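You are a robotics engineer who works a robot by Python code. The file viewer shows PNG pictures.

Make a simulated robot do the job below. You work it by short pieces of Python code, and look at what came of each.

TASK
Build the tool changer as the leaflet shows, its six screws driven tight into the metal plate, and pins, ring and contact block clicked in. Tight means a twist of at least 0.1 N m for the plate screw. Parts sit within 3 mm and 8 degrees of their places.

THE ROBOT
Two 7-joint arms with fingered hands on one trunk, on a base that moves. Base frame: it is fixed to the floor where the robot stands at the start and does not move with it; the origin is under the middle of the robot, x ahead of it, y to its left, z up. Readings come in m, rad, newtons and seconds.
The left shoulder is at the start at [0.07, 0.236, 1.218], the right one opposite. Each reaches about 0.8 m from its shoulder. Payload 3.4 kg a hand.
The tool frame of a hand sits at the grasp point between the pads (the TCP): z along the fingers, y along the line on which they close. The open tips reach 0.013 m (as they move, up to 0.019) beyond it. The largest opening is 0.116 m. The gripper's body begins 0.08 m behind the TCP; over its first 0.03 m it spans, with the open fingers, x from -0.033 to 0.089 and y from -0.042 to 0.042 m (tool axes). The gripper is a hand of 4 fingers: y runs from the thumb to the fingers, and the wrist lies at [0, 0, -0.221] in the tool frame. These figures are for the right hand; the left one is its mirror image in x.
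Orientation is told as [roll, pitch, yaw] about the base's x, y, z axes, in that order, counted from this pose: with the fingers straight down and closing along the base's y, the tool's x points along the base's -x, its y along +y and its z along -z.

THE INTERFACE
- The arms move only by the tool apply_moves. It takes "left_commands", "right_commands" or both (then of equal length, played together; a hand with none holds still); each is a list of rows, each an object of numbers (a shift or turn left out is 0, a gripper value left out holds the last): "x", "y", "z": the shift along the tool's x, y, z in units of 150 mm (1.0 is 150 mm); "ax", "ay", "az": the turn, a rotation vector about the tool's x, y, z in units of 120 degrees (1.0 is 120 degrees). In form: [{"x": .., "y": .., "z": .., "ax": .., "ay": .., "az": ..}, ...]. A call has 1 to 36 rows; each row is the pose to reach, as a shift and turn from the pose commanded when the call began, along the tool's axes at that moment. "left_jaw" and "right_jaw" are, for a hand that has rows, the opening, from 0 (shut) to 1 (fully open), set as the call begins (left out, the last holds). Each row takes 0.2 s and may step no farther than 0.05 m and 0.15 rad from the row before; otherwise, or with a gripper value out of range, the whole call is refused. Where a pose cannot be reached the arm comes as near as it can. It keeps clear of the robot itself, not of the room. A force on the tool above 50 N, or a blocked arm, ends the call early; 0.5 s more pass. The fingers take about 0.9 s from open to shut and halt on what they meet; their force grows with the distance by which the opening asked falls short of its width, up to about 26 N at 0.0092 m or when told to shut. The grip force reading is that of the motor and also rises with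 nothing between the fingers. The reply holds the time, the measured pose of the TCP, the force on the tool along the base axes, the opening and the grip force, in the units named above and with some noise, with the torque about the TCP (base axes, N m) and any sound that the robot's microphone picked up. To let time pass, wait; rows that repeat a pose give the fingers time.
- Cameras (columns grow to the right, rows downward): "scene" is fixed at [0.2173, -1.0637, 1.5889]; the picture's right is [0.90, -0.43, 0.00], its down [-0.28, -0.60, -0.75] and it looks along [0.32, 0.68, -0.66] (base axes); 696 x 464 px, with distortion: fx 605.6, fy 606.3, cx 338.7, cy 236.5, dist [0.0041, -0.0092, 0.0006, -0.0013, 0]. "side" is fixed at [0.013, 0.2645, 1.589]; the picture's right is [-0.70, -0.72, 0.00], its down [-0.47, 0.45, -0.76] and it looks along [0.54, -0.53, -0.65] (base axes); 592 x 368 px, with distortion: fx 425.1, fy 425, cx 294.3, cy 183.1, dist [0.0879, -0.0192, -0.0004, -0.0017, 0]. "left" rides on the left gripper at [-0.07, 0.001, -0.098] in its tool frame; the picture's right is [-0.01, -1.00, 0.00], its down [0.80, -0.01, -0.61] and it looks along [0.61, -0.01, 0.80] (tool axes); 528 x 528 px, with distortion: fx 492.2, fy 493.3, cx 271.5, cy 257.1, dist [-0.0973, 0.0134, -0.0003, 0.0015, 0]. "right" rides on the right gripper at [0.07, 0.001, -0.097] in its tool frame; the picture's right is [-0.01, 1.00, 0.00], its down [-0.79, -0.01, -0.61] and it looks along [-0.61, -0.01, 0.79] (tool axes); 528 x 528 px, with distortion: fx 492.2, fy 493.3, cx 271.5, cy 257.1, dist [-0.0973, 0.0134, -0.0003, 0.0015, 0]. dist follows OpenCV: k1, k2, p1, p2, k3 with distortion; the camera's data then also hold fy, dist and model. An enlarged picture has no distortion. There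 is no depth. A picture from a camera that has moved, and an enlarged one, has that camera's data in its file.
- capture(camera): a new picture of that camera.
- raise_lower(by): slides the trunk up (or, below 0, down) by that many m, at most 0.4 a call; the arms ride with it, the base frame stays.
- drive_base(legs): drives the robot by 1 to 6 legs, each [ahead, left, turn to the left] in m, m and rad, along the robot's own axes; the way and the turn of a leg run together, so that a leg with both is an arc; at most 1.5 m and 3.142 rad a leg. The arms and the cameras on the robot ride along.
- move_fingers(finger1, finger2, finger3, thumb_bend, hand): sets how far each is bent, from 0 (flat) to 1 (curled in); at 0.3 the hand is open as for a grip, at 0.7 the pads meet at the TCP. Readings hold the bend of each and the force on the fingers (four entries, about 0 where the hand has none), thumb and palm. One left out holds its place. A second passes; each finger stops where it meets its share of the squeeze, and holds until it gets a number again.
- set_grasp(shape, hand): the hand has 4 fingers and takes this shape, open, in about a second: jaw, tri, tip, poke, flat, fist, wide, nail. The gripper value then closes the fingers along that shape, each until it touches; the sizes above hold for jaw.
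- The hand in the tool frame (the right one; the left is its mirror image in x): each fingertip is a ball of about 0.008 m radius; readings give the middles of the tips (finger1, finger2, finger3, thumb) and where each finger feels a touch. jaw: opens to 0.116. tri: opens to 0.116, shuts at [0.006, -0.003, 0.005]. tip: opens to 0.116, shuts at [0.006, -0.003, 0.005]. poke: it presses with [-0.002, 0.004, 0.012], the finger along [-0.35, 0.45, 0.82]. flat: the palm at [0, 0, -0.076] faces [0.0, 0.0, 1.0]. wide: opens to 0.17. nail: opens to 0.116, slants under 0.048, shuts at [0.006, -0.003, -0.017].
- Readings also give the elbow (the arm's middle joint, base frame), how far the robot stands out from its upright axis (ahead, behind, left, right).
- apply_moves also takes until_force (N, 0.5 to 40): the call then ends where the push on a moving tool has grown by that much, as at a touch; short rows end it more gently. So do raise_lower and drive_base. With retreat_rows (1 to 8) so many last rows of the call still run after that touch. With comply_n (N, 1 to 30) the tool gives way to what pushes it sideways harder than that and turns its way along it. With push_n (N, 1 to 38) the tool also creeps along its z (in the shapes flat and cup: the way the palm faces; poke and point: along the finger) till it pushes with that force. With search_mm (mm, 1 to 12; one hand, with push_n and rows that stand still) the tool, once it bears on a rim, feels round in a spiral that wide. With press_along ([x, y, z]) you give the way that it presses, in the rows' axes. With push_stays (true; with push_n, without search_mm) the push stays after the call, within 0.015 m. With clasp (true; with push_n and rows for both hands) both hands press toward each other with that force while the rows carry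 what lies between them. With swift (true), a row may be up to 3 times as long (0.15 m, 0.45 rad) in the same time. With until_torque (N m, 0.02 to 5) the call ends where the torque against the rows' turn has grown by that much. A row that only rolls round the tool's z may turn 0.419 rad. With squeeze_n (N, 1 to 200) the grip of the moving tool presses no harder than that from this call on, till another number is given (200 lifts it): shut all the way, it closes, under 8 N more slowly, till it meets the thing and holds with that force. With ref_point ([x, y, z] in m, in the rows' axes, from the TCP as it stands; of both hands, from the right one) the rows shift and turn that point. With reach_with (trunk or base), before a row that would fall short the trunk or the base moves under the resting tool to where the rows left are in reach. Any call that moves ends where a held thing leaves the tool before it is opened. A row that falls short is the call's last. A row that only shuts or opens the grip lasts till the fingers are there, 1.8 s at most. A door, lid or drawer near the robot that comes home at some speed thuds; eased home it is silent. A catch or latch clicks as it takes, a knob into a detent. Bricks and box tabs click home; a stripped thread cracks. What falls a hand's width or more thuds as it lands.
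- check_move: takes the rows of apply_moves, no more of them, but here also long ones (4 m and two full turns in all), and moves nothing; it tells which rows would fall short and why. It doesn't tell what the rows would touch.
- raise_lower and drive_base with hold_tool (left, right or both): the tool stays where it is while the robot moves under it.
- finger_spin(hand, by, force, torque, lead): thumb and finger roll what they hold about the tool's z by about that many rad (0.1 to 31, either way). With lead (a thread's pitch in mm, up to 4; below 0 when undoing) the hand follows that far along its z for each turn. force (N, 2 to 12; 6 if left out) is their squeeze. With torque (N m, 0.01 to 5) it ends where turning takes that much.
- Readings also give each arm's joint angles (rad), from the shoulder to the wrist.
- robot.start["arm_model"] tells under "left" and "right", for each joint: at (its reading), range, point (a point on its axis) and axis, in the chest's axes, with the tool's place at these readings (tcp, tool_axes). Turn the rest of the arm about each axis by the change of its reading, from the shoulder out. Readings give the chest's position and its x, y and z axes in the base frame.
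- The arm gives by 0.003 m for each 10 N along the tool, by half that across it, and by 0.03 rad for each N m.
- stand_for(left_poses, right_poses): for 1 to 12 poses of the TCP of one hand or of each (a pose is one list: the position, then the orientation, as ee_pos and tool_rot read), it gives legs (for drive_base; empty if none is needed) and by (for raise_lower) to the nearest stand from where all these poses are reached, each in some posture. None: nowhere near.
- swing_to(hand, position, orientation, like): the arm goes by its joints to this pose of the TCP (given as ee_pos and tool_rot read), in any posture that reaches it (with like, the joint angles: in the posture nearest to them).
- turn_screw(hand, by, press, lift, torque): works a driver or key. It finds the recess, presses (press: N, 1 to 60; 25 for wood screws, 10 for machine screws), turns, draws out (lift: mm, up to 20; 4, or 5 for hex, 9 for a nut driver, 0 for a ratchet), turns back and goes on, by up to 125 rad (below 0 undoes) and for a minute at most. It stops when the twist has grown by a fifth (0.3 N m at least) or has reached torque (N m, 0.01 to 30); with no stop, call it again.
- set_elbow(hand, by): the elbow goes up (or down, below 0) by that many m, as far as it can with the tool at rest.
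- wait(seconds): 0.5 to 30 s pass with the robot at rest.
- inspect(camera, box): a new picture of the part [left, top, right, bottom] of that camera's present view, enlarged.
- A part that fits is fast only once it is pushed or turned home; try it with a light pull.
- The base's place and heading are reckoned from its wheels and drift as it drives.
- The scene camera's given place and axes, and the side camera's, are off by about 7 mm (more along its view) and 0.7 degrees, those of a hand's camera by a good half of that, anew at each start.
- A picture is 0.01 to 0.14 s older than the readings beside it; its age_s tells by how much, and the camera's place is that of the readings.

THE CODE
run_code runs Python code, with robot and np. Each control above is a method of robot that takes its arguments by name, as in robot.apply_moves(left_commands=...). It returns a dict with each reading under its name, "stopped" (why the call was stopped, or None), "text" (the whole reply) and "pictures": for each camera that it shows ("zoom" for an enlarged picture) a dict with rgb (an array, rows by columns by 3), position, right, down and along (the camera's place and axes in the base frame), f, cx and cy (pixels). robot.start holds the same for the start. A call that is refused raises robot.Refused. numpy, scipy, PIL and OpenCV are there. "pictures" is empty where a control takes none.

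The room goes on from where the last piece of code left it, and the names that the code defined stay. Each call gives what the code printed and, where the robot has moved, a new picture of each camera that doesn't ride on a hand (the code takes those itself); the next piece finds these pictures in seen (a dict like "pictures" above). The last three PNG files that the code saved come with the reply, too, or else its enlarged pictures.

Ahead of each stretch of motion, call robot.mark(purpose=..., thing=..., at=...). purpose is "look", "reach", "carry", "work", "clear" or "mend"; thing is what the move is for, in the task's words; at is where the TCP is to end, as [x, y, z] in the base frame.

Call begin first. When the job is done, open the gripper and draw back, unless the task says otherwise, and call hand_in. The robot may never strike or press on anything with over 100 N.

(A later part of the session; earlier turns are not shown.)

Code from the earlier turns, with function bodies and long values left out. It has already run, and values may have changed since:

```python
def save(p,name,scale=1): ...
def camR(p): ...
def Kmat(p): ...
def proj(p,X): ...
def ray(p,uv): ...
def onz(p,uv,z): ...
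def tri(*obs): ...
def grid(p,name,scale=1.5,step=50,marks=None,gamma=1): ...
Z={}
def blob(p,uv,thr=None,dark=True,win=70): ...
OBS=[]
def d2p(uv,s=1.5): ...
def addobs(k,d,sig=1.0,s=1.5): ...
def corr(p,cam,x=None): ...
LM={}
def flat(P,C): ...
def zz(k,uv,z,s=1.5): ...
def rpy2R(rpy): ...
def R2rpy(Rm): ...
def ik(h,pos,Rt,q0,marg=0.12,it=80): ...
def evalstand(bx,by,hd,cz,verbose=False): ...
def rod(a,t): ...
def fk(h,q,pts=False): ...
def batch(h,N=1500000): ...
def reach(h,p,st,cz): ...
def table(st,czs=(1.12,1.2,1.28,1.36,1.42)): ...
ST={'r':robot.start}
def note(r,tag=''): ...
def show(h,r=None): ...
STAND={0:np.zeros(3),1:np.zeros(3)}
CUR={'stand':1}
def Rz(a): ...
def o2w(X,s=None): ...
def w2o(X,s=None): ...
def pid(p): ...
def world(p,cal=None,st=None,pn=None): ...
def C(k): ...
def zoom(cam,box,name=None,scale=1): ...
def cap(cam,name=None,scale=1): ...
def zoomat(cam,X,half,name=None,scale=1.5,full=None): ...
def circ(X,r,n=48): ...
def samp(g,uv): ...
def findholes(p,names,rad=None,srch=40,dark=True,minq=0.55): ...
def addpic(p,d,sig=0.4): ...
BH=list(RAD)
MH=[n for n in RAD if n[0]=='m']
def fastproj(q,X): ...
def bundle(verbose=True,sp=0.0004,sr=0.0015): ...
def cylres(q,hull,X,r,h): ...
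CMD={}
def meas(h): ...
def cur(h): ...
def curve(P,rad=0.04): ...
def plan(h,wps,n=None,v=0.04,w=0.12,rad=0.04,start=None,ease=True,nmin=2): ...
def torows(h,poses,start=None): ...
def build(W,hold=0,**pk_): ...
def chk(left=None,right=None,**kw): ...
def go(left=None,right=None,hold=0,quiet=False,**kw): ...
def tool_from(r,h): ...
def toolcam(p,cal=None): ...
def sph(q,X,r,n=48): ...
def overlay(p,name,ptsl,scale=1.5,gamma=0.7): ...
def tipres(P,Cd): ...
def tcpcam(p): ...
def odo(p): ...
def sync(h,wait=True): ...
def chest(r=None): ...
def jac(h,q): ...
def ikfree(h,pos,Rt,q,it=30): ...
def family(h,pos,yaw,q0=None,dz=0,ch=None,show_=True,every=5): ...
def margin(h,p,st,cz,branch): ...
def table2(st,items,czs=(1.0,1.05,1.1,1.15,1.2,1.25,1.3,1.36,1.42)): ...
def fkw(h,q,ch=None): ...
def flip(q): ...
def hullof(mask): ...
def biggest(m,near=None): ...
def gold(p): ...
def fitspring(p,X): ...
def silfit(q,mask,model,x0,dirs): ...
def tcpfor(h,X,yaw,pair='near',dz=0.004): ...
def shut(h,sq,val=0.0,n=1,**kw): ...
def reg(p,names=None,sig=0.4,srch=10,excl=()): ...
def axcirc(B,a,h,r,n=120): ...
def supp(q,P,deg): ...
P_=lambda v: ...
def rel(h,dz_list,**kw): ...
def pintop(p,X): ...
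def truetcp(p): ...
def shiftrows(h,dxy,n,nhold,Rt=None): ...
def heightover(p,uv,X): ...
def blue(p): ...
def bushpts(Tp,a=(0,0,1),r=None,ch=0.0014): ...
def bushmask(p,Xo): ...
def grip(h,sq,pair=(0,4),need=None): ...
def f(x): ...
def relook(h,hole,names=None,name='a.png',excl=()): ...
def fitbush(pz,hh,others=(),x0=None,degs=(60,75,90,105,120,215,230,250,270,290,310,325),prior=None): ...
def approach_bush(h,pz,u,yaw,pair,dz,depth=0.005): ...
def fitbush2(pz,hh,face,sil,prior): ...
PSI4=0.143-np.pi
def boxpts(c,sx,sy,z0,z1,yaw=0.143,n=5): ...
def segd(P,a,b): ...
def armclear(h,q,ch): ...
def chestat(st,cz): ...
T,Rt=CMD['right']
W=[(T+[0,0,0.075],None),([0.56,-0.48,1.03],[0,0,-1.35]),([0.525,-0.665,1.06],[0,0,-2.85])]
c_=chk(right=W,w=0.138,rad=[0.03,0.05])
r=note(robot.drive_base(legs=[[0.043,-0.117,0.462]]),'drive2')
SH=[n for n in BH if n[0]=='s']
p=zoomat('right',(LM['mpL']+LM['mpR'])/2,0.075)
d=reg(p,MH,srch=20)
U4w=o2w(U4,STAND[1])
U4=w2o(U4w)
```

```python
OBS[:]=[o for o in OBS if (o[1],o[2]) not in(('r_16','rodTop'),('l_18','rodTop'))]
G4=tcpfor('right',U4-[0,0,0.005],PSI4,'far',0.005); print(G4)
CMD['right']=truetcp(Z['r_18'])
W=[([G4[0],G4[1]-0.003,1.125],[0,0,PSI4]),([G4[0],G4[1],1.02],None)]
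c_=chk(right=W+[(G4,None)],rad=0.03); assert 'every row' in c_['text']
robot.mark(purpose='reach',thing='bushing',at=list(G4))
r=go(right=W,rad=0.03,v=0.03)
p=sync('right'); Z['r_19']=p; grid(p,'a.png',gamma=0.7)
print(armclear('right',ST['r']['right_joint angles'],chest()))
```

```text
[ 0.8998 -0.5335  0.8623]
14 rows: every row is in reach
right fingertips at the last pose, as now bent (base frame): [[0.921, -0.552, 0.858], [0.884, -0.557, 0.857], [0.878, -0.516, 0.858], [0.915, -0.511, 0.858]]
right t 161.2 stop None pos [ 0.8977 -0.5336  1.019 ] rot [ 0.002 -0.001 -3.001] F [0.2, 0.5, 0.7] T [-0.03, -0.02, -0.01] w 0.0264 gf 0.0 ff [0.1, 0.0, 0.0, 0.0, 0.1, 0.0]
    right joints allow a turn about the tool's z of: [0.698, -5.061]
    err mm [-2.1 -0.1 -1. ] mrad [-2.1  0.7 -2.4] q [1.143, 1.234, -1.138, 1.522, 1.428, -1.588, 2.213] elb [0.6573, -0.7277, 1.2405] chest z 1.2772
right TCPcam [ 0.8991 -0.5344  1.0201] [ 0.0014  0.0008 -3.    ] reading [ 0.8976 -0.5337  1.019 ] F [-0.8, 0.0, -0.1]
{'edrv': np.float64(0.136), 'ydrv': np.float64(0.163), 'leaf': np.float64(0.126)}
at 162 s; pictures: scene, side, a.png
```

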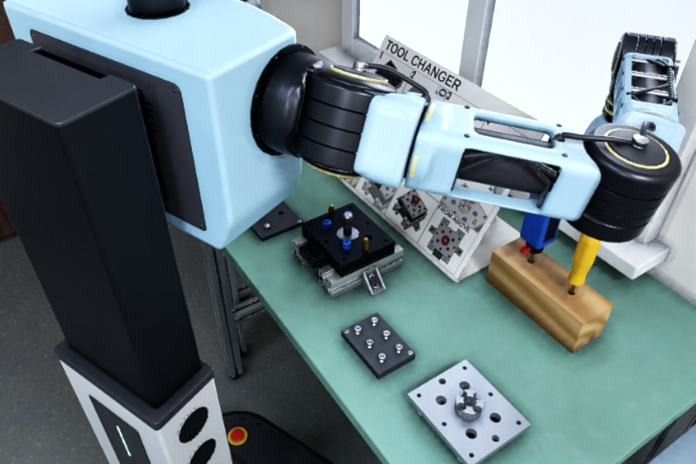

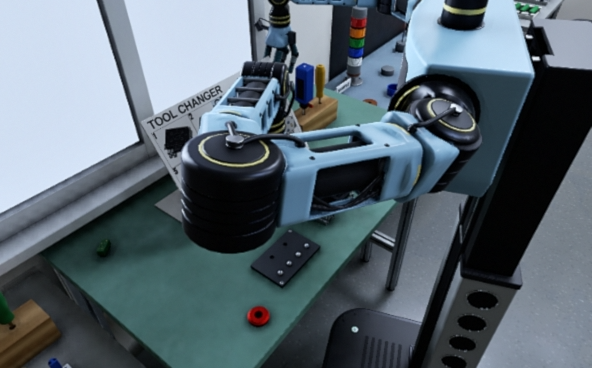

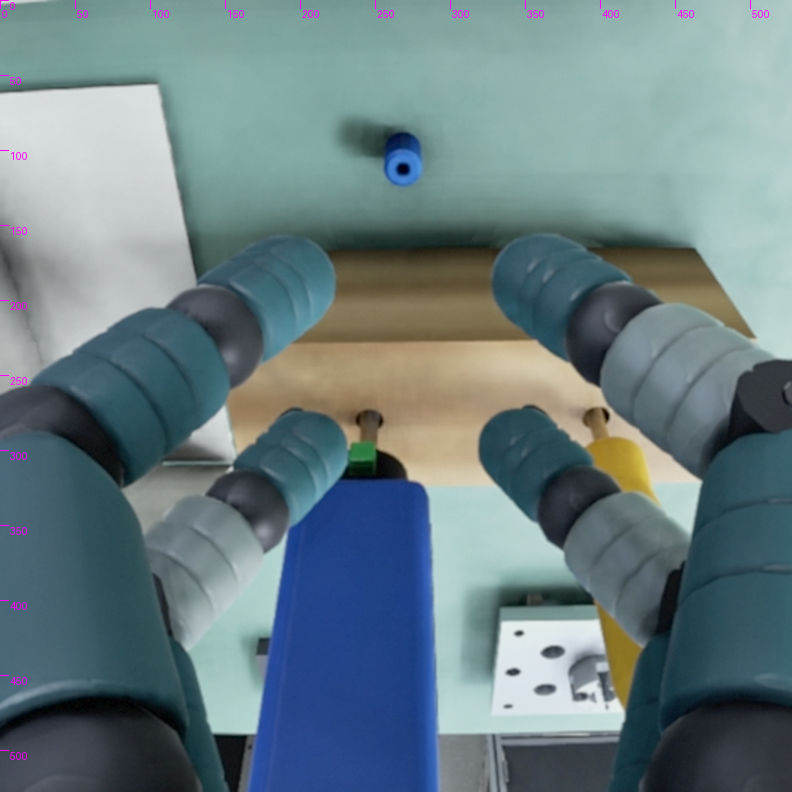

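```python
Z['r_19b']=zoom('right',[200,255,300,355]); grid(Z['r_19b'],'a.png',gamma=0.7)
addobs('r_19',dict(eHole=(370,421),yHole=(596,416),wBRt=(757,338)),sig=0.6); bundle(False,sp=0.0007)
pz=zoomat('right',o2w(U4)-[0,0,0.01],0.02); m=bushmask(pz,U4); x,e=silfit(odo(pz),m,lambda x:bushpts([x[0],x[1],U4[2]]),U4[:2],np.arange(0,360,15)); print(x,e); U4=np.r_[x,U4[2]]
overlay(pz,'b.png',[proj(odo(pz),bushpts(U4)[::3])])
G4=tcpfor('right',U4-[0,0,0.005],PSI4,'far',0.005); print(G4)
print('block back edge',onz(odo(Z['r_19']),d2p((400,341)),0.9096),'foot',onz(odo(Z['r_19']),d2p((400,250)),0.8395),'sheet corner',onz(odo(Z['r_19']),d2p((158,85)),0.841))
F=family('right',G4,PSI4,show_=False)
for qq,el,m_,j in F[::4]:
    if m_>0.05: print(qq.round(2),el.round(3),round(m_,2),armclear('right',qq,chest()))
print('now'); F=family('right',CMD['right'][0],PSI4,every=4)
```

```text
[ 0.8792 -0.5346] 1.7033880417272371
[ 0.898  -0.5319  0.8623]
block back edge [ 0.8361 -0.5394  0.9096] foot [ 0.8353 -0.539   0.8395] sheet corner [ 0.8928 -0.4406  0.841 ]
[ 1.48 -0.17  2.09  1.27 -1.64 -1.03  0.85] [ 0.663 -0.412  1.237] 0.23 {'edrv': np.float64(0.018), 'ydrv': np.float64(0.07), 'leaf': np.float64(0.015)}
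[ 1.35 -0.23  1.89  1.27 -1.46 -1.16  0.85] [ 0.651 -0.405  1.209] 0.18 {'edrv': np.float64(0.012), 'ydrv': np.float64(0.069), 'leaf': np.float64(0.012)}
[ 1.22 -0.26  1.69  1.27 -1.29 -1.27  0.88] [ 0.638 -0.404  1.18 ] 0.15 {'edrv': np.float64(0.005), 'ydrv': np.float64(0.068), 'leaf': np.float64(0.011)}
[ 1.08 -0.26  1.49  1.27 -1.13 -1.39  0.92] [ 0.627 -0.41   1.151] 0.14 {'edrv': np.float64(-0.003), 'ydrv': np.float64(0.066), 'leaf': np.float64(0.012)}
[ 0.94 -0.24  1.29  1.27 -0.96 -1.49  0.98] [ 0.616 -0.423  1.124] 0.17 {'edrv': np.float64(-0.011), 'ydrv': np.float64(0.064), 'leaf': np.float64(0.014)}
[ 0.82 -0.19  1.1   1.27 -0.78 -1.58  1.06] [ 0.607 -0.441  1.1  ] 0.22 {'edrv': np.float64(-0.019), 'ydrv': np.float64(0.06), 'leaf': np.float64(0.018)}
[ 0.7  -0.11  0.91  1.27 -0.6  -1.66  1.15] [ 0.601 -0.465  1.08 ] 0.29 {'edrv': np.float64(-0.026), 'ydrv': np.float64(0.054), 'leaf': np.float64(0.023)}
[ 0.6  -0.02  0.73  1.27 -0.41 -1.72  1.26] [ 0.596 -0.493  1.064] 0.29 {'edrv': np.float64(-0.033), 'ydrv': np.float64(0.048), 'leaf': np.float64(0.03)}
[ 0.52  0.09  0.56  1.27 -0.21 -1.76  1.38] [ 0.595 -0.523  1.055] 0.25 {'edrv': np.float64(-0.037), 'ydrv': np.float64(0.04), 'leaf': np.float64(0.037)}
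[ 0.46  0.21  0.4   1.27 -0.   -1.77  1.5 ] [ 0.596 -0.555  1.051] 0.24 {'edrv': np.float64(-0.038), 'ydrv': np.float64(0.033), 'leaf': np.float64(0.043)}
[ 0.41  0.34  0.24  1.27  0.2  -1.76  1.63] [ 0.6   -0.587  1.054] 0.25 {'edrv': np.float64(-0.036), 'ydrv': np.float64(0.023), 'leaf': np.float64(0.049)}
[ 0.39  0.47  0.08  1.27  0.41 -1.72  1.75] [ 0.606 -0.617  1.064] 0.28 {'edrv': np.float64(-0.03), 'ydrv': np.float64(0.016), 'leaf': np.float64(0.052)}
[ 0.39  0.61 -0.1   1.27  0.6  -1.66  1.86] [ 0.615 -0.645  1.08 ] 0.34 {'edrv': np.float64(-0.023), 'ydrv': np.float64(0.013), 'leaf': np.float64(0.054)}
[ 0.42  0.74 -0.28  1.27  0.78 -1.58  1.95] [ 0.625 -0.667  1.1  ] 0.42 {'edrv': np.float64(-0.015), 'ydrv': np.float64(0.015), 'leaf': np.float64(0.055)}
[ 0.49  0.86 -0.49  1.27  0.95 -1.5   2.03] [ 0.636 -0.683  1.123] 0.51 {'edrv': np.float64(-0.008), 'ydrv': np.float64(0.022), 'leaf': np.float64(0.055)}
[ 0.6   0.95 -0.72  1.27  1.09 -1.41  2.08] [ 0.646 -0.693  1.146] 0.6 {'edrv': np.float64(-0.002), 'ydrv': np.float64(0.027), 'leaf': np.float64(0.055)}
[ 0.73  1.02 -0.95  1.27  1.22 -1.33  2.12] [ 0.656 -0.697  1.167] 0.68 {'edrv': np.float64(0.004), 'ydrv': np.float64(0.032), 'leaf': np.float64(0.055)}
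[ 0.88  1.06 -1.2   1.27  1.33 -1.25  2.14] [ 0.664 -0.698  1.186] 0.76 {'edrv': np.float64(0.008), 'ydrv': np.float64(0.037), 'leaf': np.float64(0.055)}
[ 1.05  1.08 -1.44  1.27  1.43 -1.18  2.16] [ 0.671 -0.697  1.204] 0.83 {'edrv': np.float64(0.011), 'ydrv': np.float64(0.042), 'leaf': np.float64(0.055)}
[ 1.21  1.08 -1.69  1.27  1.53 -1.11  2.16] [ 0.678 -0.693  1.22 ] 0.84 {'edrv': np.float64(0.015), 'ydrv': np.float64(0.046), 'leaf': np.float64(0.055)}
[ 1.37  1.06 -1.93  1.27  1.64 -1.04  2.16] [ 0.685 -0.687  1.237] 0.64 {'edrv': np.float64(0.018), 'ydrv': np.float64(0.05), 'leaf': np.float64(0.055)}
[ 1.52  1.02 -2.17  1.27  1.76 -0.96  2.15] [ 0.691 -0.677  1.254] 0.4 {'edrv': np.float64(0.02), 'ydrv': np.float64(0.054), 'leaf': np.float64(0.055)}
[ 1.66  0.96 -2.4   1.27  1.9  -0.87  2.12] [ 0.697 -0.664  1.271] 0.17 {'edrv': np.float64(0.023), 'ydrv': np.float64(0.058), 'leaf': np.float64(0.055)}
now
   q [ 2.25  1.06 -2.63  1.5   1.94 -1.17  2.15] elbow [ 0.669 -0.702  1.35 ] margin -0.06 j3
   q [ 2.11  1.14 -2.4   1.5   1.82 -1.26  2.18] elbow [ 0.668 -0.714  1.327] margin 0.17 j3
   q [ 1.94  1.2  -2.16  1.5   1.73 -1.34  2.2 ] elbow [ 0.667 -0.721  1.307] margin 0.40 j3
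   q [ 1.76  1.23 -1.92  1.5   1.65 -1.4   2.21] elbow [ 0.666 -0.724  1.29 ] margin 0.60 j6
   q [ 1.57  1.24 -1.68  1.5   1.58 -1.46  2.21] elbow [ 0.665 -0.726  1.275] margin 0.55 j6
   q [ 1.38  1.24 -1.44  1.5   1.51 -1.52  2.21] elbow [ 0.663 -0.727  1.26 ] margin 0.49 j6
   q [ 1.19  1.23 -1.2   1.5   1.45 -1.57  2.2 ] elbow [ 0.662 -0.726  1.244] margin 0.43 j6
   q [ 1.01  1.19 -0.96  1.5   1.37 -1.64  2.19] elbow [ 0.661 -0.724  1.227] margin 0.37 j6
   q [ 0.85  1.14 -0.72  1.5   1.27 -1.72  2.17] elbow [ 0.659 -0.718  1.206] margin 0.29 j6
   q [ 0.71  1.05 -0.49  1.5   1.15 -1.81  2.14] elbow [ 0.656 -0.708  1.181] margin 0.20 j6
   q [ 0.62  0.93 -0.29  1.5   1.   -1.91  2.08] elbow [ 0.653 -0.691  1.155] margin 0.09 j6
   q [ 0.58  0.79 -0.12  1.5   0.81 -2.01  1.99] elbow [ 0.649 -0.668  1.13 ] margin -0.01 j6
   q [ 0.57  0.65  0.03  1.5   0.61 -2.1   1.88] elbow [ 0.645 -0.64   1.109] margin -0.09 j6
   q [ 0.58  0.51  0.15  1.5   0.39 -2.16  1.75] elbow [ 0.642 -0.609  1.096] margin -0.15 j6
   q [ 0.61  0.38  0.27  1.5   0.17 -2.19  1.61] elbow [ 0.639 -0.578  1.088] margin -0.18 j6
   q [ 0.66  0.26  0.39  1.5  -0.05 -2.2   1.46] elbow [ 0.637 -0.546  1.087] margin -0.19 j6
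   q [ 0.72  0.14  0.5   1.5  -0.28 -2.18  1.32] elbow [ 0.635 -0.514  1.091] margin -0.17 j6
   q [ 0.79  0.02  0.63  1.5  -0.5  -2.13  1.18] elbow [ 0.633 -0.483  1.101] margin -0.13 j6
   q [ 0.88 -0.08  0.77  1.5  -0.71 -2.06  1.06] elbow [ 0.632 -0.453  1.118] margin -0.05 j6
   q [ 0.99 -0.18  0.92  1.5  -0.9  -1.97  0.96] elbow [ 0.632 -0.426  1.141] margin 0.04 j6
   q [ 1.11 -0.25  1.1   1.5  -1.08 -1.86  0.89] elbow [ 0.633 -0.405  1.169] margin 0.15 j2
   q [ 1.25 -0.31  1.28  1.5  -1.25 -1.73  0.83] elbow [ 0.634 -0.389  1.201] margin 0.09 j2
   q [ 1.4  -0.34  1.47  1.5  -1.41 -1.61  0.8 ] elbow [ 0.636 -0.38   1.236] margin 0.06 j2
   q [ 1.56 -0.34  1.66  1.5  -1.56 -1.47  0.79] elbow [ 0.639 -0.378  1.271] margin 0.06 j2
at 162 s; pictures: a.png, b.png
```

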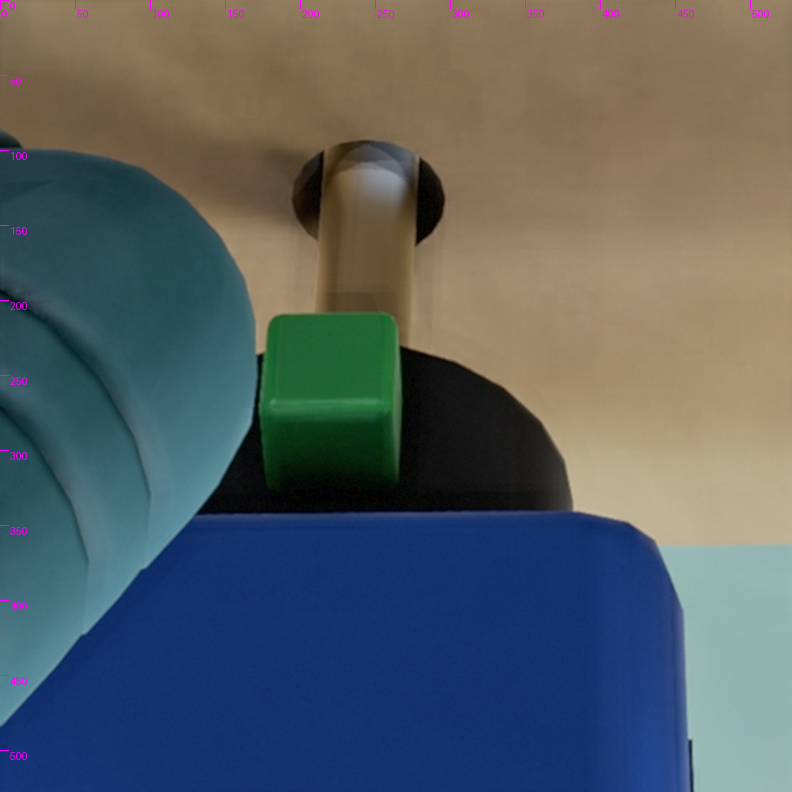

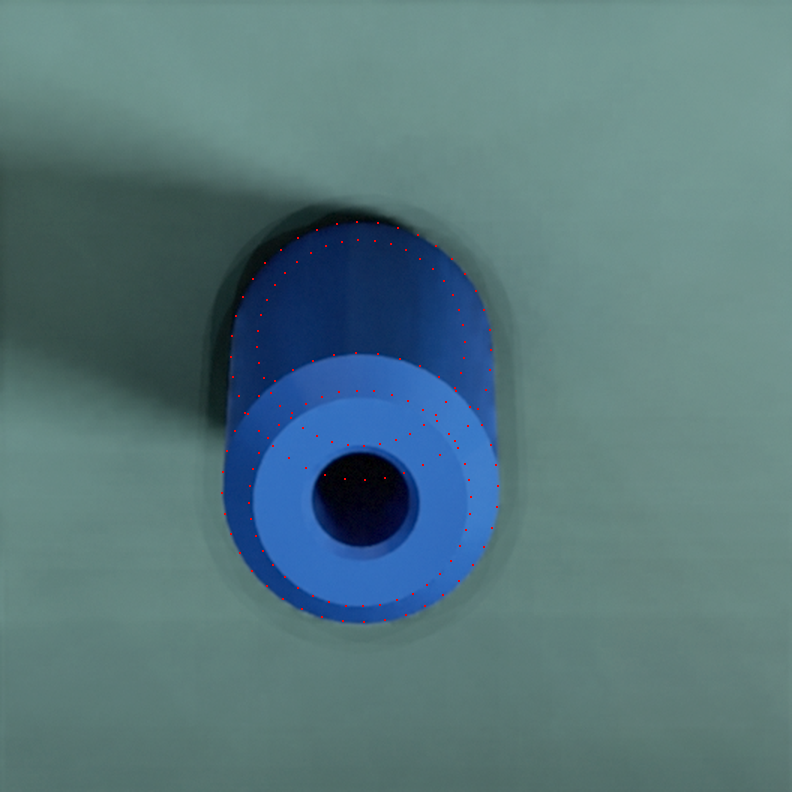

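```python
CMD['right']=truetcp(Z['r_19'])
r=note(robot.set_elbow(hand='right',by=0.06),'elbow'); show('right'); print(r['right_joint angles'],r['right_elbow'])
W=[([G4[0],G4[1],0.96],[0,0,PSI4]),(G4+[0,0,0.03],None)]
c_=chk(right=W+[(G4,None)]); assert 'every row' in c_['text']
r=go(right=W,v=0.025,rad=0.02)
p=sync('right'); Z['r_20']=p; grid(p,'a.png',gamma=0.7)
print(armclear('right',ST['r']['right_joint angles'],chest()))
zoom('side',[265,20,375,130],'b.png',1.5); zoom('scene',[500,90,696,330],'c.png',1.5)
```

```text
right t 163.3 stop None pos [ 0.8981 -0.5335  1.0192] rot [ 0.002  0.001 -3.002] F [-0.2, -0.5, -0.6] T [-0.05, 0.03, -0.02] w 0.0264 gf 0.1 ff [0.0, 0.0, 0.0, 0.0, 0.1, 0.0]
[1.859, 1.229, -2.037, 1.522, 1.674, -1.381, 2.217] [0.6656, -0.7261, 1.2948]
6 rows: every row is in reach
right fingertips at the last pose, as now bent (base frame): [[0.92, -0.55, 0.859], [0.882, -0.554, 0.858], [0.876, -0.514, 0.859], [0.914, -0.508, 0.859]]
right t 165.3 stop None pos [ 0.8984 -0.5331  0.8934] rot [ 0.002 -0.001 -3.002] F [-0.6, 0.0, -0.1] T [0.01, 0.0, 0.0] w 0.0264 gf 0.1 ff [0.1, 0.1, 0.0, 0.1, 0.1, 0.0]
    right joints allow a turn about the tool's z of: [0.698, -5.061]
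    err mm [ 0.4 -1.2  1.1] mrad [-2.1  0.7 -3.4] q [1.567, 1.1, -2.091, 1.367, 1.682, -1.059, 2.196] elb [0.6796, -0.6979, 1.2642] chest z 1.2761
right TCPcam [ 0.8981 -0.5319  0.8927] [-0.0006 -0.0003 -2.9999] reading [ 0.8983 -0.533   0.8934] F [0.4, -0.2, 0.1]
{'edrv': np.float64(0.041), 'ydrv': np.float64(0.075), 'leaf': np.float64(0.052)}
at 166 s; pictures: scene, side, a.png, b.png, c.png
```

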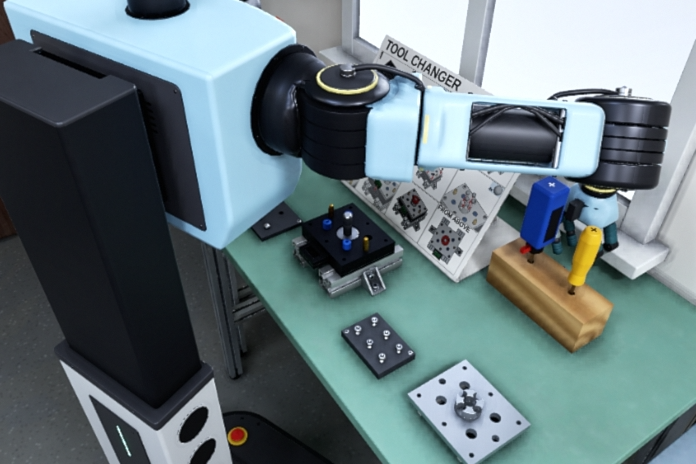

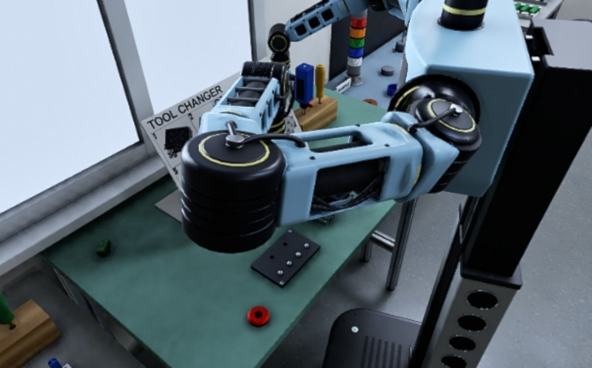

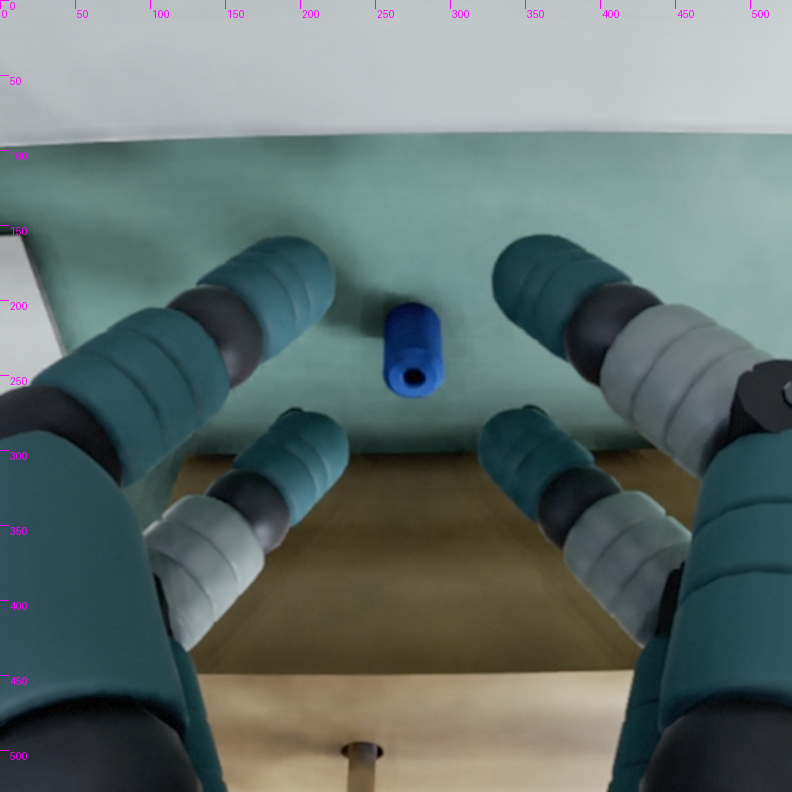

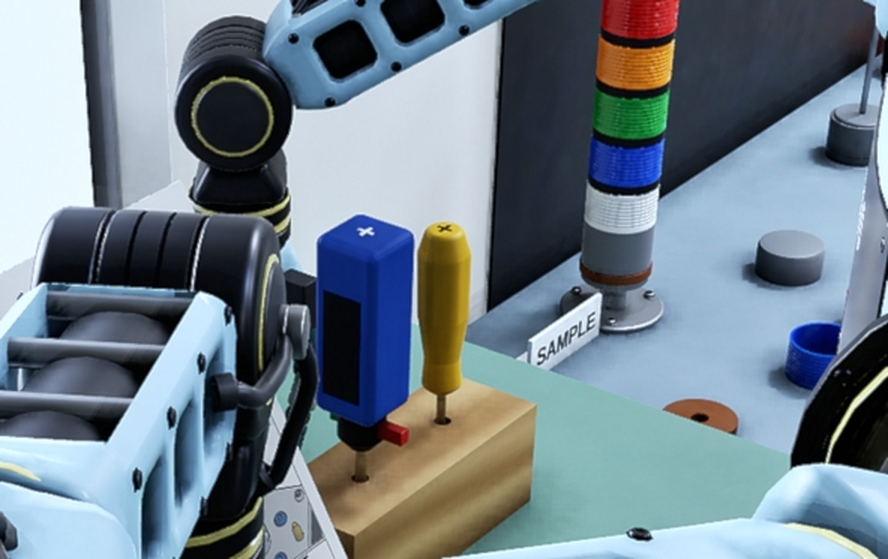

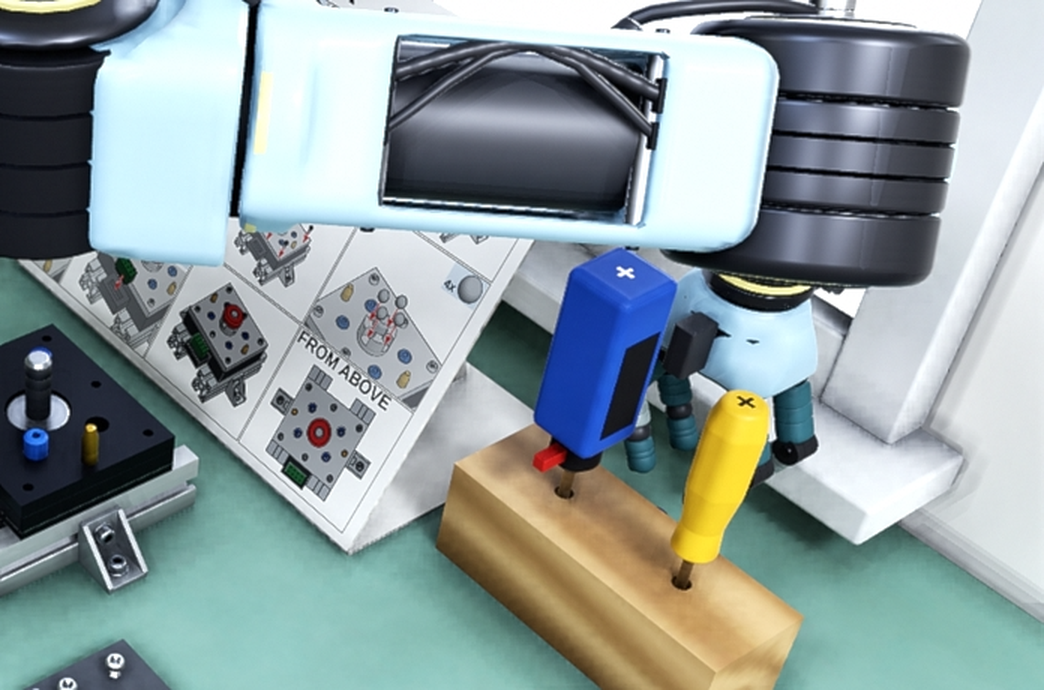

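```python
print('sill edge',onz(odo(Z['r_20']),d2p((410,132)),0.896))
it=approach_bush('right',Z['r_20'],U4,PSI4,'far',0.005)
print(ST['r']['right_finger forces'],ST['r']['right_force'])
```

```text
sill edge [ 0.9442 -0.5252  0.896 ]
bushing [ 0.8785 -0.5348  0.8623] 1.1888808162343878
right t 167.3 stop None pos [ 0.8976 -0.5329  0.8621] rot [ 0.002  0.001 -3.001] F [-0.1, -0.4, 0.1] T [-0.01, 0.01, -0.02] w 0.0264 gf 0.0 ff [0.0, 0.0, 0.0, 0.1, 0.0, 0.0]
    right joints allow a turn about the tool's z of: [0.873, -5.061]
    err mm [ 0.3 -0.8 -0.2] mrad [-1.8 -1.3 -2.4] q [1.482, 1.054, -2.084, 1.302, 1.693, -0.988, 2.182] elb [0.6912, -0.6862, 1.2505] chest z 1.2761
right TCPcam [ 0.8973 -0.531   0.863 ] [-0.0001  0.0008 -2.9994] reading [ 0.8977 -0.5333  0.8622] F [0.5, 0.3, -0.3]
in tool [-0.0196  0.0002  0.0007] 1.3480138455559825
[0.1, 0.0, 0.1, 0.0, 0.0, 0.0] [0.5, 0.3, -0.3]
at 168 s; pictures: scene, side, c.png
```

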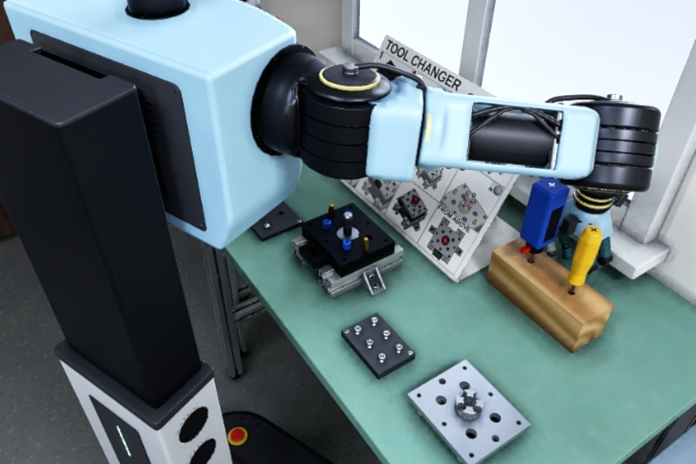

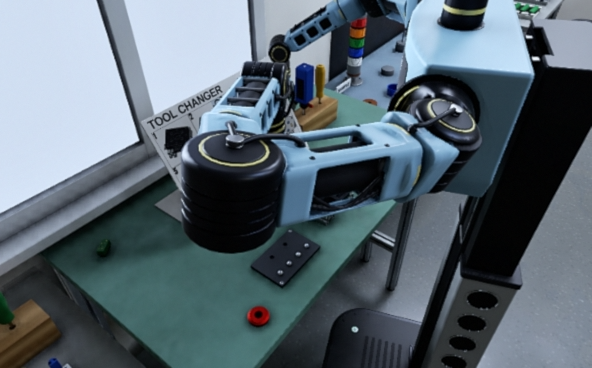

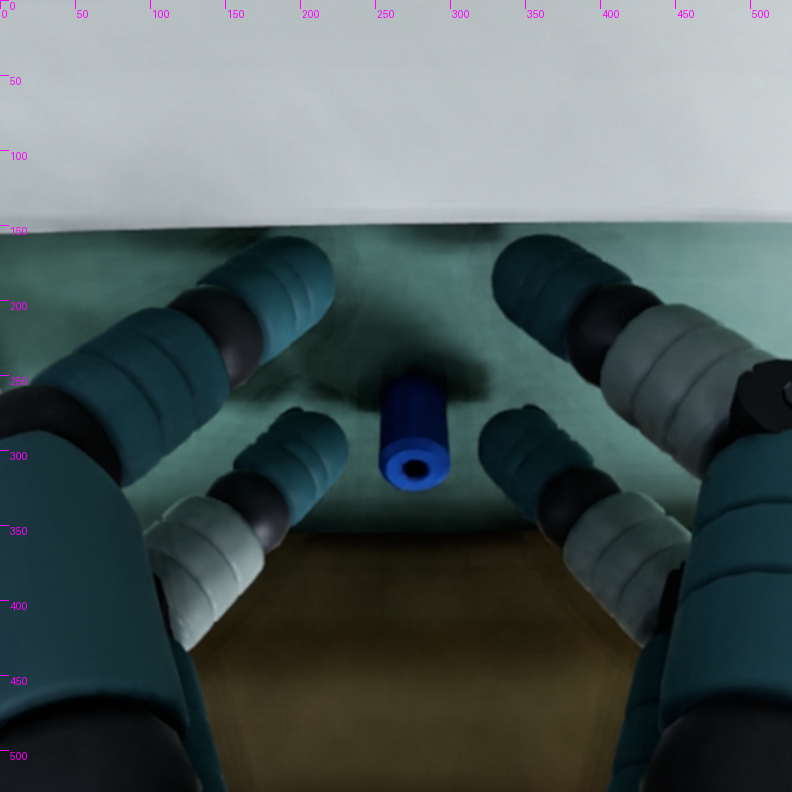

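```python
r=grip('right',8,pair=(1,2)); T,Rt=CMD['right']
W=[([T[0],T[1],1.135],None),([0.74,-0.56,1.135],None)]
c_=chk(right=W,rad=0.03); assert 'every row' in c_['text']
robot.mark(purpose='carry',thing='bushing',at=[0.74,-0.56,1.135])
r=go(right=W,rad=0.03,v=0.035)
items=[('right','plate',[0.571,-0.70,0.86]),('right','bBR',[0.603,-0.365,0.92]),('right','baseup',[0.558,-0.34,0.98]),('right','drv',[0.798,-0.533,1.02]),('right','drvup',[0.798,-0.533,1.11]),('right','scrFL',[0.508,-0.293,1.1]),('right','scrBL',[0.593,-0.28,1.1]),('right','scrFR',[0.523,-0.40,1.1]),('right','trayFL',[0.495,-0.51,1.01]),('right','trayFLup',[0.495,-0.51,1.1]),('right','trayFR',[0.504,-0.573,1.05]),
('left','base',[0.558,-0.34,0.95]),('left','ball1',[0.442,-0.105,0.85]),('left','ring',[0.4,-0.007,0.845]),('left','green',[0.77,0.13,0.86])]
def table3(st,items,czs=(1.16,1.22,1.28,1.34,1.40)):
    print('stand',st,czs)
    print('   '+' | '.join('%s %s'%(n,' '.join(('%.2f'%m)[1:] if m>0 else '---' for m in [margin(h,p,st,cz,0) for cz in czs])) for h,n,p in items))
for st in [(0.15,-0.22,0.14),(0.17,-0.2,0.1),(0.13,-0.25,0.22),(0.17,-0.25,0.05),(0.19,-0.2,0.0),(0.12,-0.2,0.3)]: table3(st,items)
```

```text
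right t 169.7 stop None pos [ 0.8977 -0.5334  0.8622] rot [ 0.002  0.001 -3.001] F [-0.2, 0.6, -0.4] T [0.02, 0.0, 0.03] w 0.0016 gf 8.0 ff [0.1, 6.3, 6.2, 0.1, 0.0, 0.0]
    right joints allow a turn about the tool's z of: [0.873, -5.061]
   tips [[0.0191, 0.0071, 0.0036], [-0.0189, 0.0109, 0.0037], [-0.0187, -0.0141, 0.0035], [0.0199, -0.0039, 0.004]] touch [None, [-0.0184, 0.0059, 0.0043], [-0.0196, -0.008, 0.0038], None]
13 rows: every row is in reach
right fingertips at the last pose, as now bent (base frame): [[0.759, -0.564, 1.131], [0.722, -0.574, 1.131], [0.719, -0.549, 1.131], [0.758, -0.553, 1.131]]
right t 173.2 stop None pos [ 0.7378 -0.56    1.1346] rot [ 0.001  0.006 -3.001] F [0.5, -0.1, 0.2] T [0.0, 0.0, -0.03] w 0.0017 gf 8.1 ff [0.1, 6.2, 6.2, 0.0, 0.0, 0.0]
    right joints allow a turn about the tool's z of: [0.349, -5.411]
    err mm [-2.2  0.  -0.4] mrad [-0.1 -6.1 -2.4] q [2.115, 1.686, -1.796, 2.232, 1.714, -1.855, 2.529] elb [0.5778, -0.806, 1.2636] chest z 1.2755
stand (0.15, -0.22, 0.14) (1.16, 1.22, 1.28, 1.34, 1.4)
   plate .48 .68 .05 .12 .15 | bBR .49 .54 .66 .70 .76 | baseup .42 .38 .41 .51 .64 | drv .41 .49 .57 .57 .56 | drvup .28 .39 .44 .55 .65 | scrFL .48 .37 .29 .30 .35 | scrBL .45 .48 .51 .59 .60 | scrFR .32 .27 .22 .21 .25 | trayFL .14 .11 .13 .21 .34 | trayFLup --- .14 .12 .13 .17 | trayFR --- .19 .22 .24 .34 | base .10 --- --- --- --- | ball1 .30 .41 .52 .70 .68 | ring --- .16 .32 .53 .71 | green --- --- --- --- ---
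stand (0.17, -0.2, 0.1) (1.16, 1.22, 1.28, 1.34, 1.4)
   plate .48 .68 .05 .04 .15 | bBR .49 .53 .60 .72 .79 | baseup .34 .35 .39 .46 .59 | drv .41 .51 .60 .64 .64 | drvup .28 .41 .44 .55 .66 | scrFL .39 .28 .25 .22 .27 | scrBL .39 .51 .53 .58 .60 | scrFR .32 .20 .15 .17 .20 | trayFL .14 --- .12 .19 .32 | trayFLup --- --- --- --- .15 | trayFR --- .19 .20 .21 .34 | base --- --- --- --- --- | ball1 .22 .33 .49 .64 .76 | ring --- --- .26 .45 .69 | green .66 .42 --- --- ---
stand (0.13, -0.25, 0.22) (1.16, 1.22, 1.28, 1.34, 1.4)
   plate .45 .58 .94 .14 .17 | bBR .39 .62 .71 .79 .74 | baseup .42 .43 .47 .55 .67 | drv .42 .41 .57 .64 .58 | drvup .29 .39 .47 .57 .59 | scrFL .48 .41 .36 .33 .38 | scrBL .48 .49 .59 .64 .55 | scrFR .35 .32 .24 .23 .28 | trayFL .14 .11 .13 .21 .33 | trayFLup --- .14 .12 --- .15 | trayFR --- .14 .20 .24 .34 | base --- --- --- --- --- | ball1 .36 .50 .62 .76 .81 | ring .20 .29 .44 .61 .79 | green --- --- --- --- ---
stand (0.17, -0.25, 0.05) (1.16, 1.22, 1.28, 1.34, 1.4)
   plate .66 .79 .92 .01 .15 | bBR .59 .64 .58 .77 .83 | baseup .43 .44 .50 .50 .57 | drv .43 .52 .54 .64 .59 | drvup .29 .35 .50 .54 .66 | scrFL .39 .44 .40 .40 .41 | scrBL .46 .42 .56 .51 .52 | scrFR .35 .29 .22 .24 .28 | trayFL .13 --- --- .20 .31 | trayFLup .20 .18 .11 --- .15 | trayFR .13 .17 .19 .22 .31 | base .37 .37 .35 .30 .27 | ball1 .12 .22 .35 .54 .71 | ring --- --- .20 .42 .62 | green .56 .50 --- --- ---
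stand (0.19, -0.2, 0.0) (1.16, 1.22, 1.28, 1.34, 1.4)
   plate .70 .85 .95 .09 .04 | bBR .49 .55 .55 .64 .86 | baseup .33 .35 .39 .47 .53 | drv .44 .53 .61 .53 .65 | drvup .28 .39 .50 .60 .65 | scrFL .42 .31 .27 .24 .30 | scrBL .46 .59 .51 .48 .63 | scrFR .33 .23 .19 .19 .22 | trayFL .14 --- .13 .20 .32 | trayFLup --- .17 .12 .10 .16 | trayFR --- .21 .22 .26 .35 | base .24 .23 .26 .23 .18 | ball1 .11 .20 .34 .52 .71 | ring --- --- .15 .36 .59 | green .54 .76 .80 .54 ---
stand (0.12, -0.2, 0.3) (1.16, 1.22, 1.28, 1.34, 1.4)
   plate .65 .62 .64 .11 .99 | bBR .50 .55 .65 .74 .87 | baseup .36 .34 .35 .48 .58 | drv .44 .55 .62 .66 .54 | drvup .26 .47 .55 .56 .64 | scrFL .37 .27 .23 .22 .26 | scrBL .42 .51 .52 .47 .55 | scrFR .19 .21 .19 .19 .23 | trayFL .14 .12 .15 .22 .31 | trayFLup --- --- .14 .16 .19 | trayFR .20 .33 .31 .35 .35 | base --- --- --- --- --- | ball1 .58 .65 .59 .66 .61 | ring .33 .43 .53 .74 .88 | green --- --- --- --- ---
at 173 s; pictures: scene, side
```

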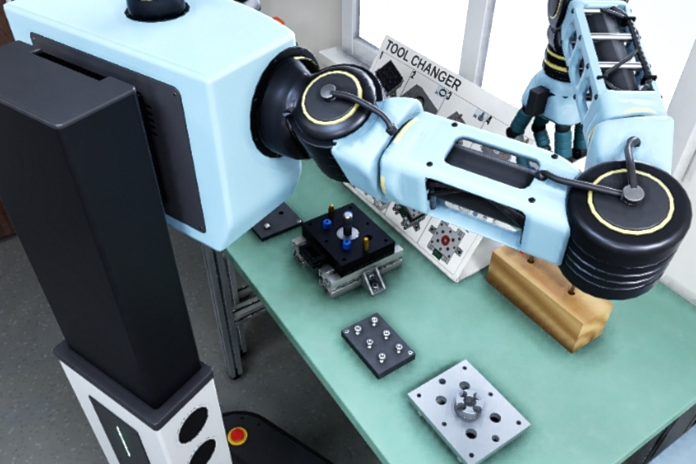

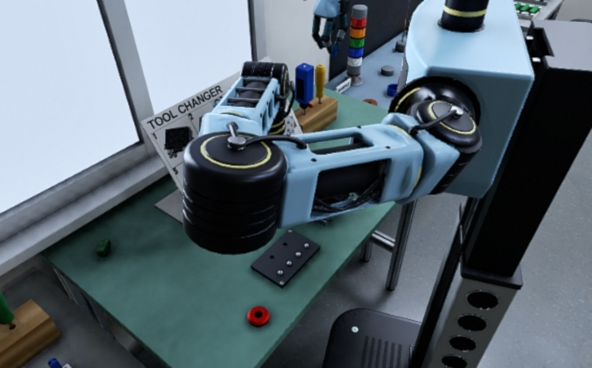

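```python
robot.mark(purpose='carry',thing='bushing',at=[0.53,-0.55,1.135])
r=note(robot.drive_base(legs=[[-0.053,0.202,-0.373]]),'drive3'); show('right'); show('left'); print(r['robot x, y, heading'],r['chest position'],r['right_joint angles'])
STAND[3]=STAND[2].copy(); CUR['stand']=3
p=sync('right'); Z['r_21']=p; grid(p,'a.png',gamma=0.7); p=sync('left',False); Z['l_21']=p; grid(p,'b.png',gamma=0.7)
```

```text
right t 175.4 stop None pos [ 0.5269 -0.5532  1.1344] rot [0.004 0.001 2.907] F [-1.0, 0.3, -0.4] T [-0.01, -0.04, 0.0] w 0.0017 gf 8.3 ff [0.1, 6.3, 6.1, 0.0, 0.0, 0.0]
left t 175.4 stop None pos [ 0.4423 -0.0386  1.0606] rot [0.005 0.002 1.587] F [-0.9, -0.4, 0.4] T [0.03, 0.01, -0.01] w 0.0264 gf 0.0 ff [0.0, 0.1, 0.0, 0.1, 0.0, 0.1]
[0.1437, -0.2299, 0.151] [0.1459, -0.2275, 1.2747] [2.115, 1.688, -1.796, 2.231, 1.716, -1.857, 2.527]
right TCPcam [ 0.5286 -0.5527  1.1332] [0.0022 0.0001 2.9073] reading [ 0.5276 -0.5541  1.1338] F [-0.1, -0.3, 0.7]
left TCPcam [ 0.4426 -0.039   1.0598] [0.0035 0.0019 1.5869] reading [ 0.443  -0.0403  1.0602] F [0.4, -0.2, -0.2]
at 176 s; pictures: scene, side, a.png, b.png
```

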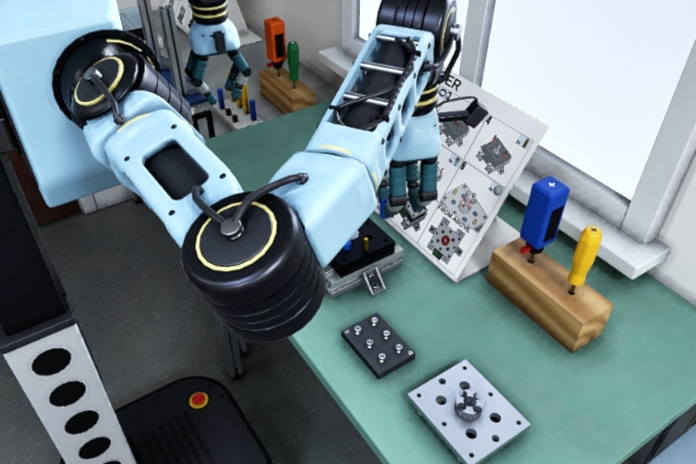

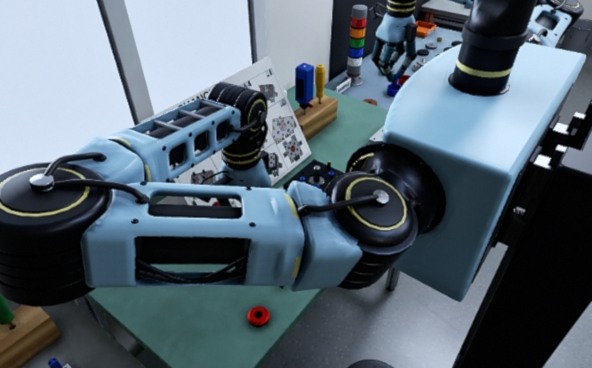

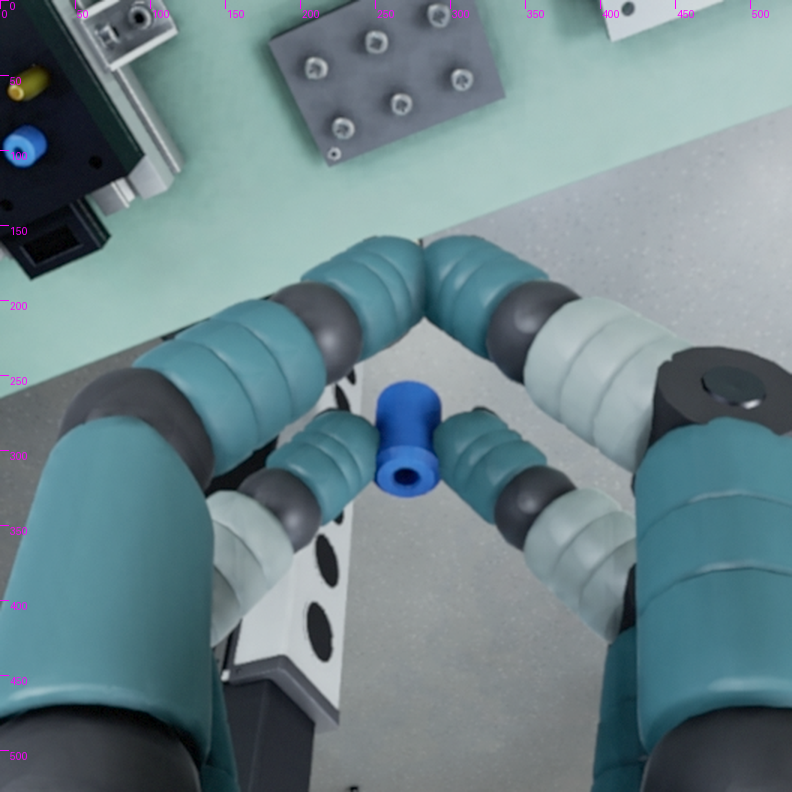

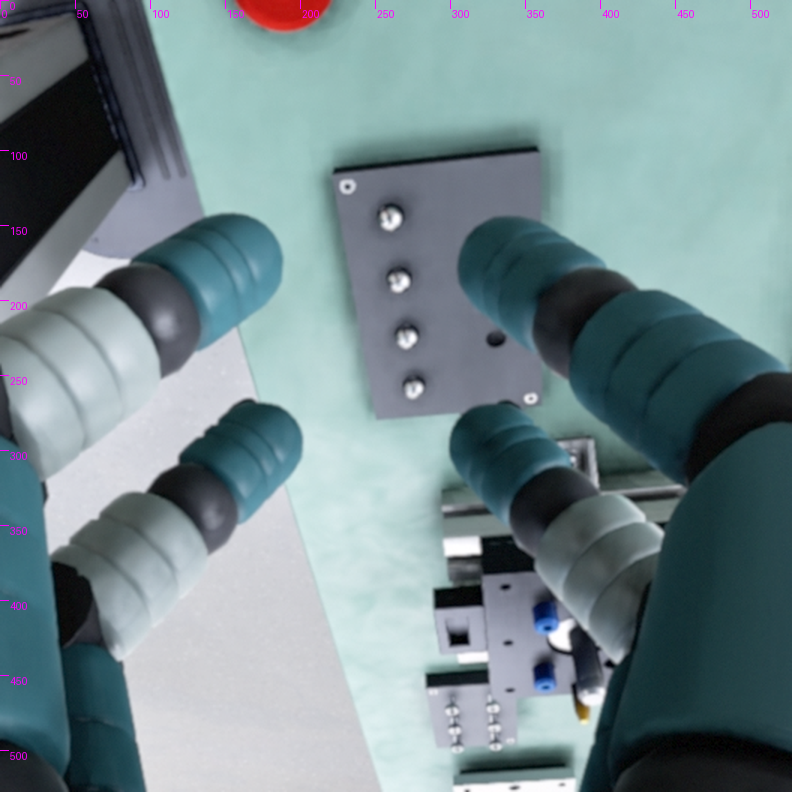

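```python
addobs('r_21',dict(tFL=(334,153),tcBL=(268,41),tcFR=(505,97),pinRtop=(15,92),msFL=(628,9),sFR=(95,161)),sig=0.7)
addobs('l_21',dict(qFL=(347,186),qBR=(531,398),ball1=(391,217),ball2=(399,280),ball3=(407,337),ball4=(414,387),sFL=(505,587),sFM=(508,643),sFR=(510,689)),sig=0.7)
bundle(sp=0.0007)
CMD['right']=truetcp(Z['r_21']); T,Rt=CMD['right']
hh=w2o(LM['bBR']); H=tcpfor('right',hh+[0,0,0.005+0.0183],PSI4,'far',dz=0.005); H[:2]-=rpy2R([0,0,PSI4])[:2,1]*(-0.0012); print(H)
W=[([H[0],H[1]-0.005,1.0],[0,0,PSI4]),(H,None)]
c_=chk(right=W+[(H-[0,0,0.02],None)],rad=0.04)
```

```text
scene [-3.6344 -4.65   -5.805  -7.3641  4.8872  4.0403] sd [1.4 1.  1.  0.9 1.3 1.1]
side [-1.513  -2.3638 -4.8248 -4.4301  1.732  -1.2805] sd [1.4 1.3 1.2 1.1 1.3 1.2]
left [ 5.2471 -2.7794 -1.2665  3.1739 -6.415  -1.0556] sd [0.3 0.3 0.4 0.9 1.  0.9]
right [-1.4374 -4.1322 -9.6628  1.8435 -0.5133  1.3478] sd [0.2 0.3 0.4 0.8 0.9 0.9]
stand {1: array([ 0.0065, -0.0047,  0.0004]), 2: array([ 0.0065, -0.0072, -0.0033]), 3: array([ 0.0058, -0.0033,  0.0033])} centre(odom) [ 0.5588 -0.3415  0.9078]
pose noise rms [0.4464 0.3846 0.3679 0.5032 0.5018 0.5238]
bad []
[ 0.604  -0.3677  0.936 ]
10 rows: every row is in reach
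right fingertips at the last pose, as now bent (base frame): [[0.625, -0.373, 0.912], [0.588, -0.383, 0.912], [0.584, -0.358, 0.912], [0.623, -0.362, 0.912]]
at 176 s; pictures: scene, side
```

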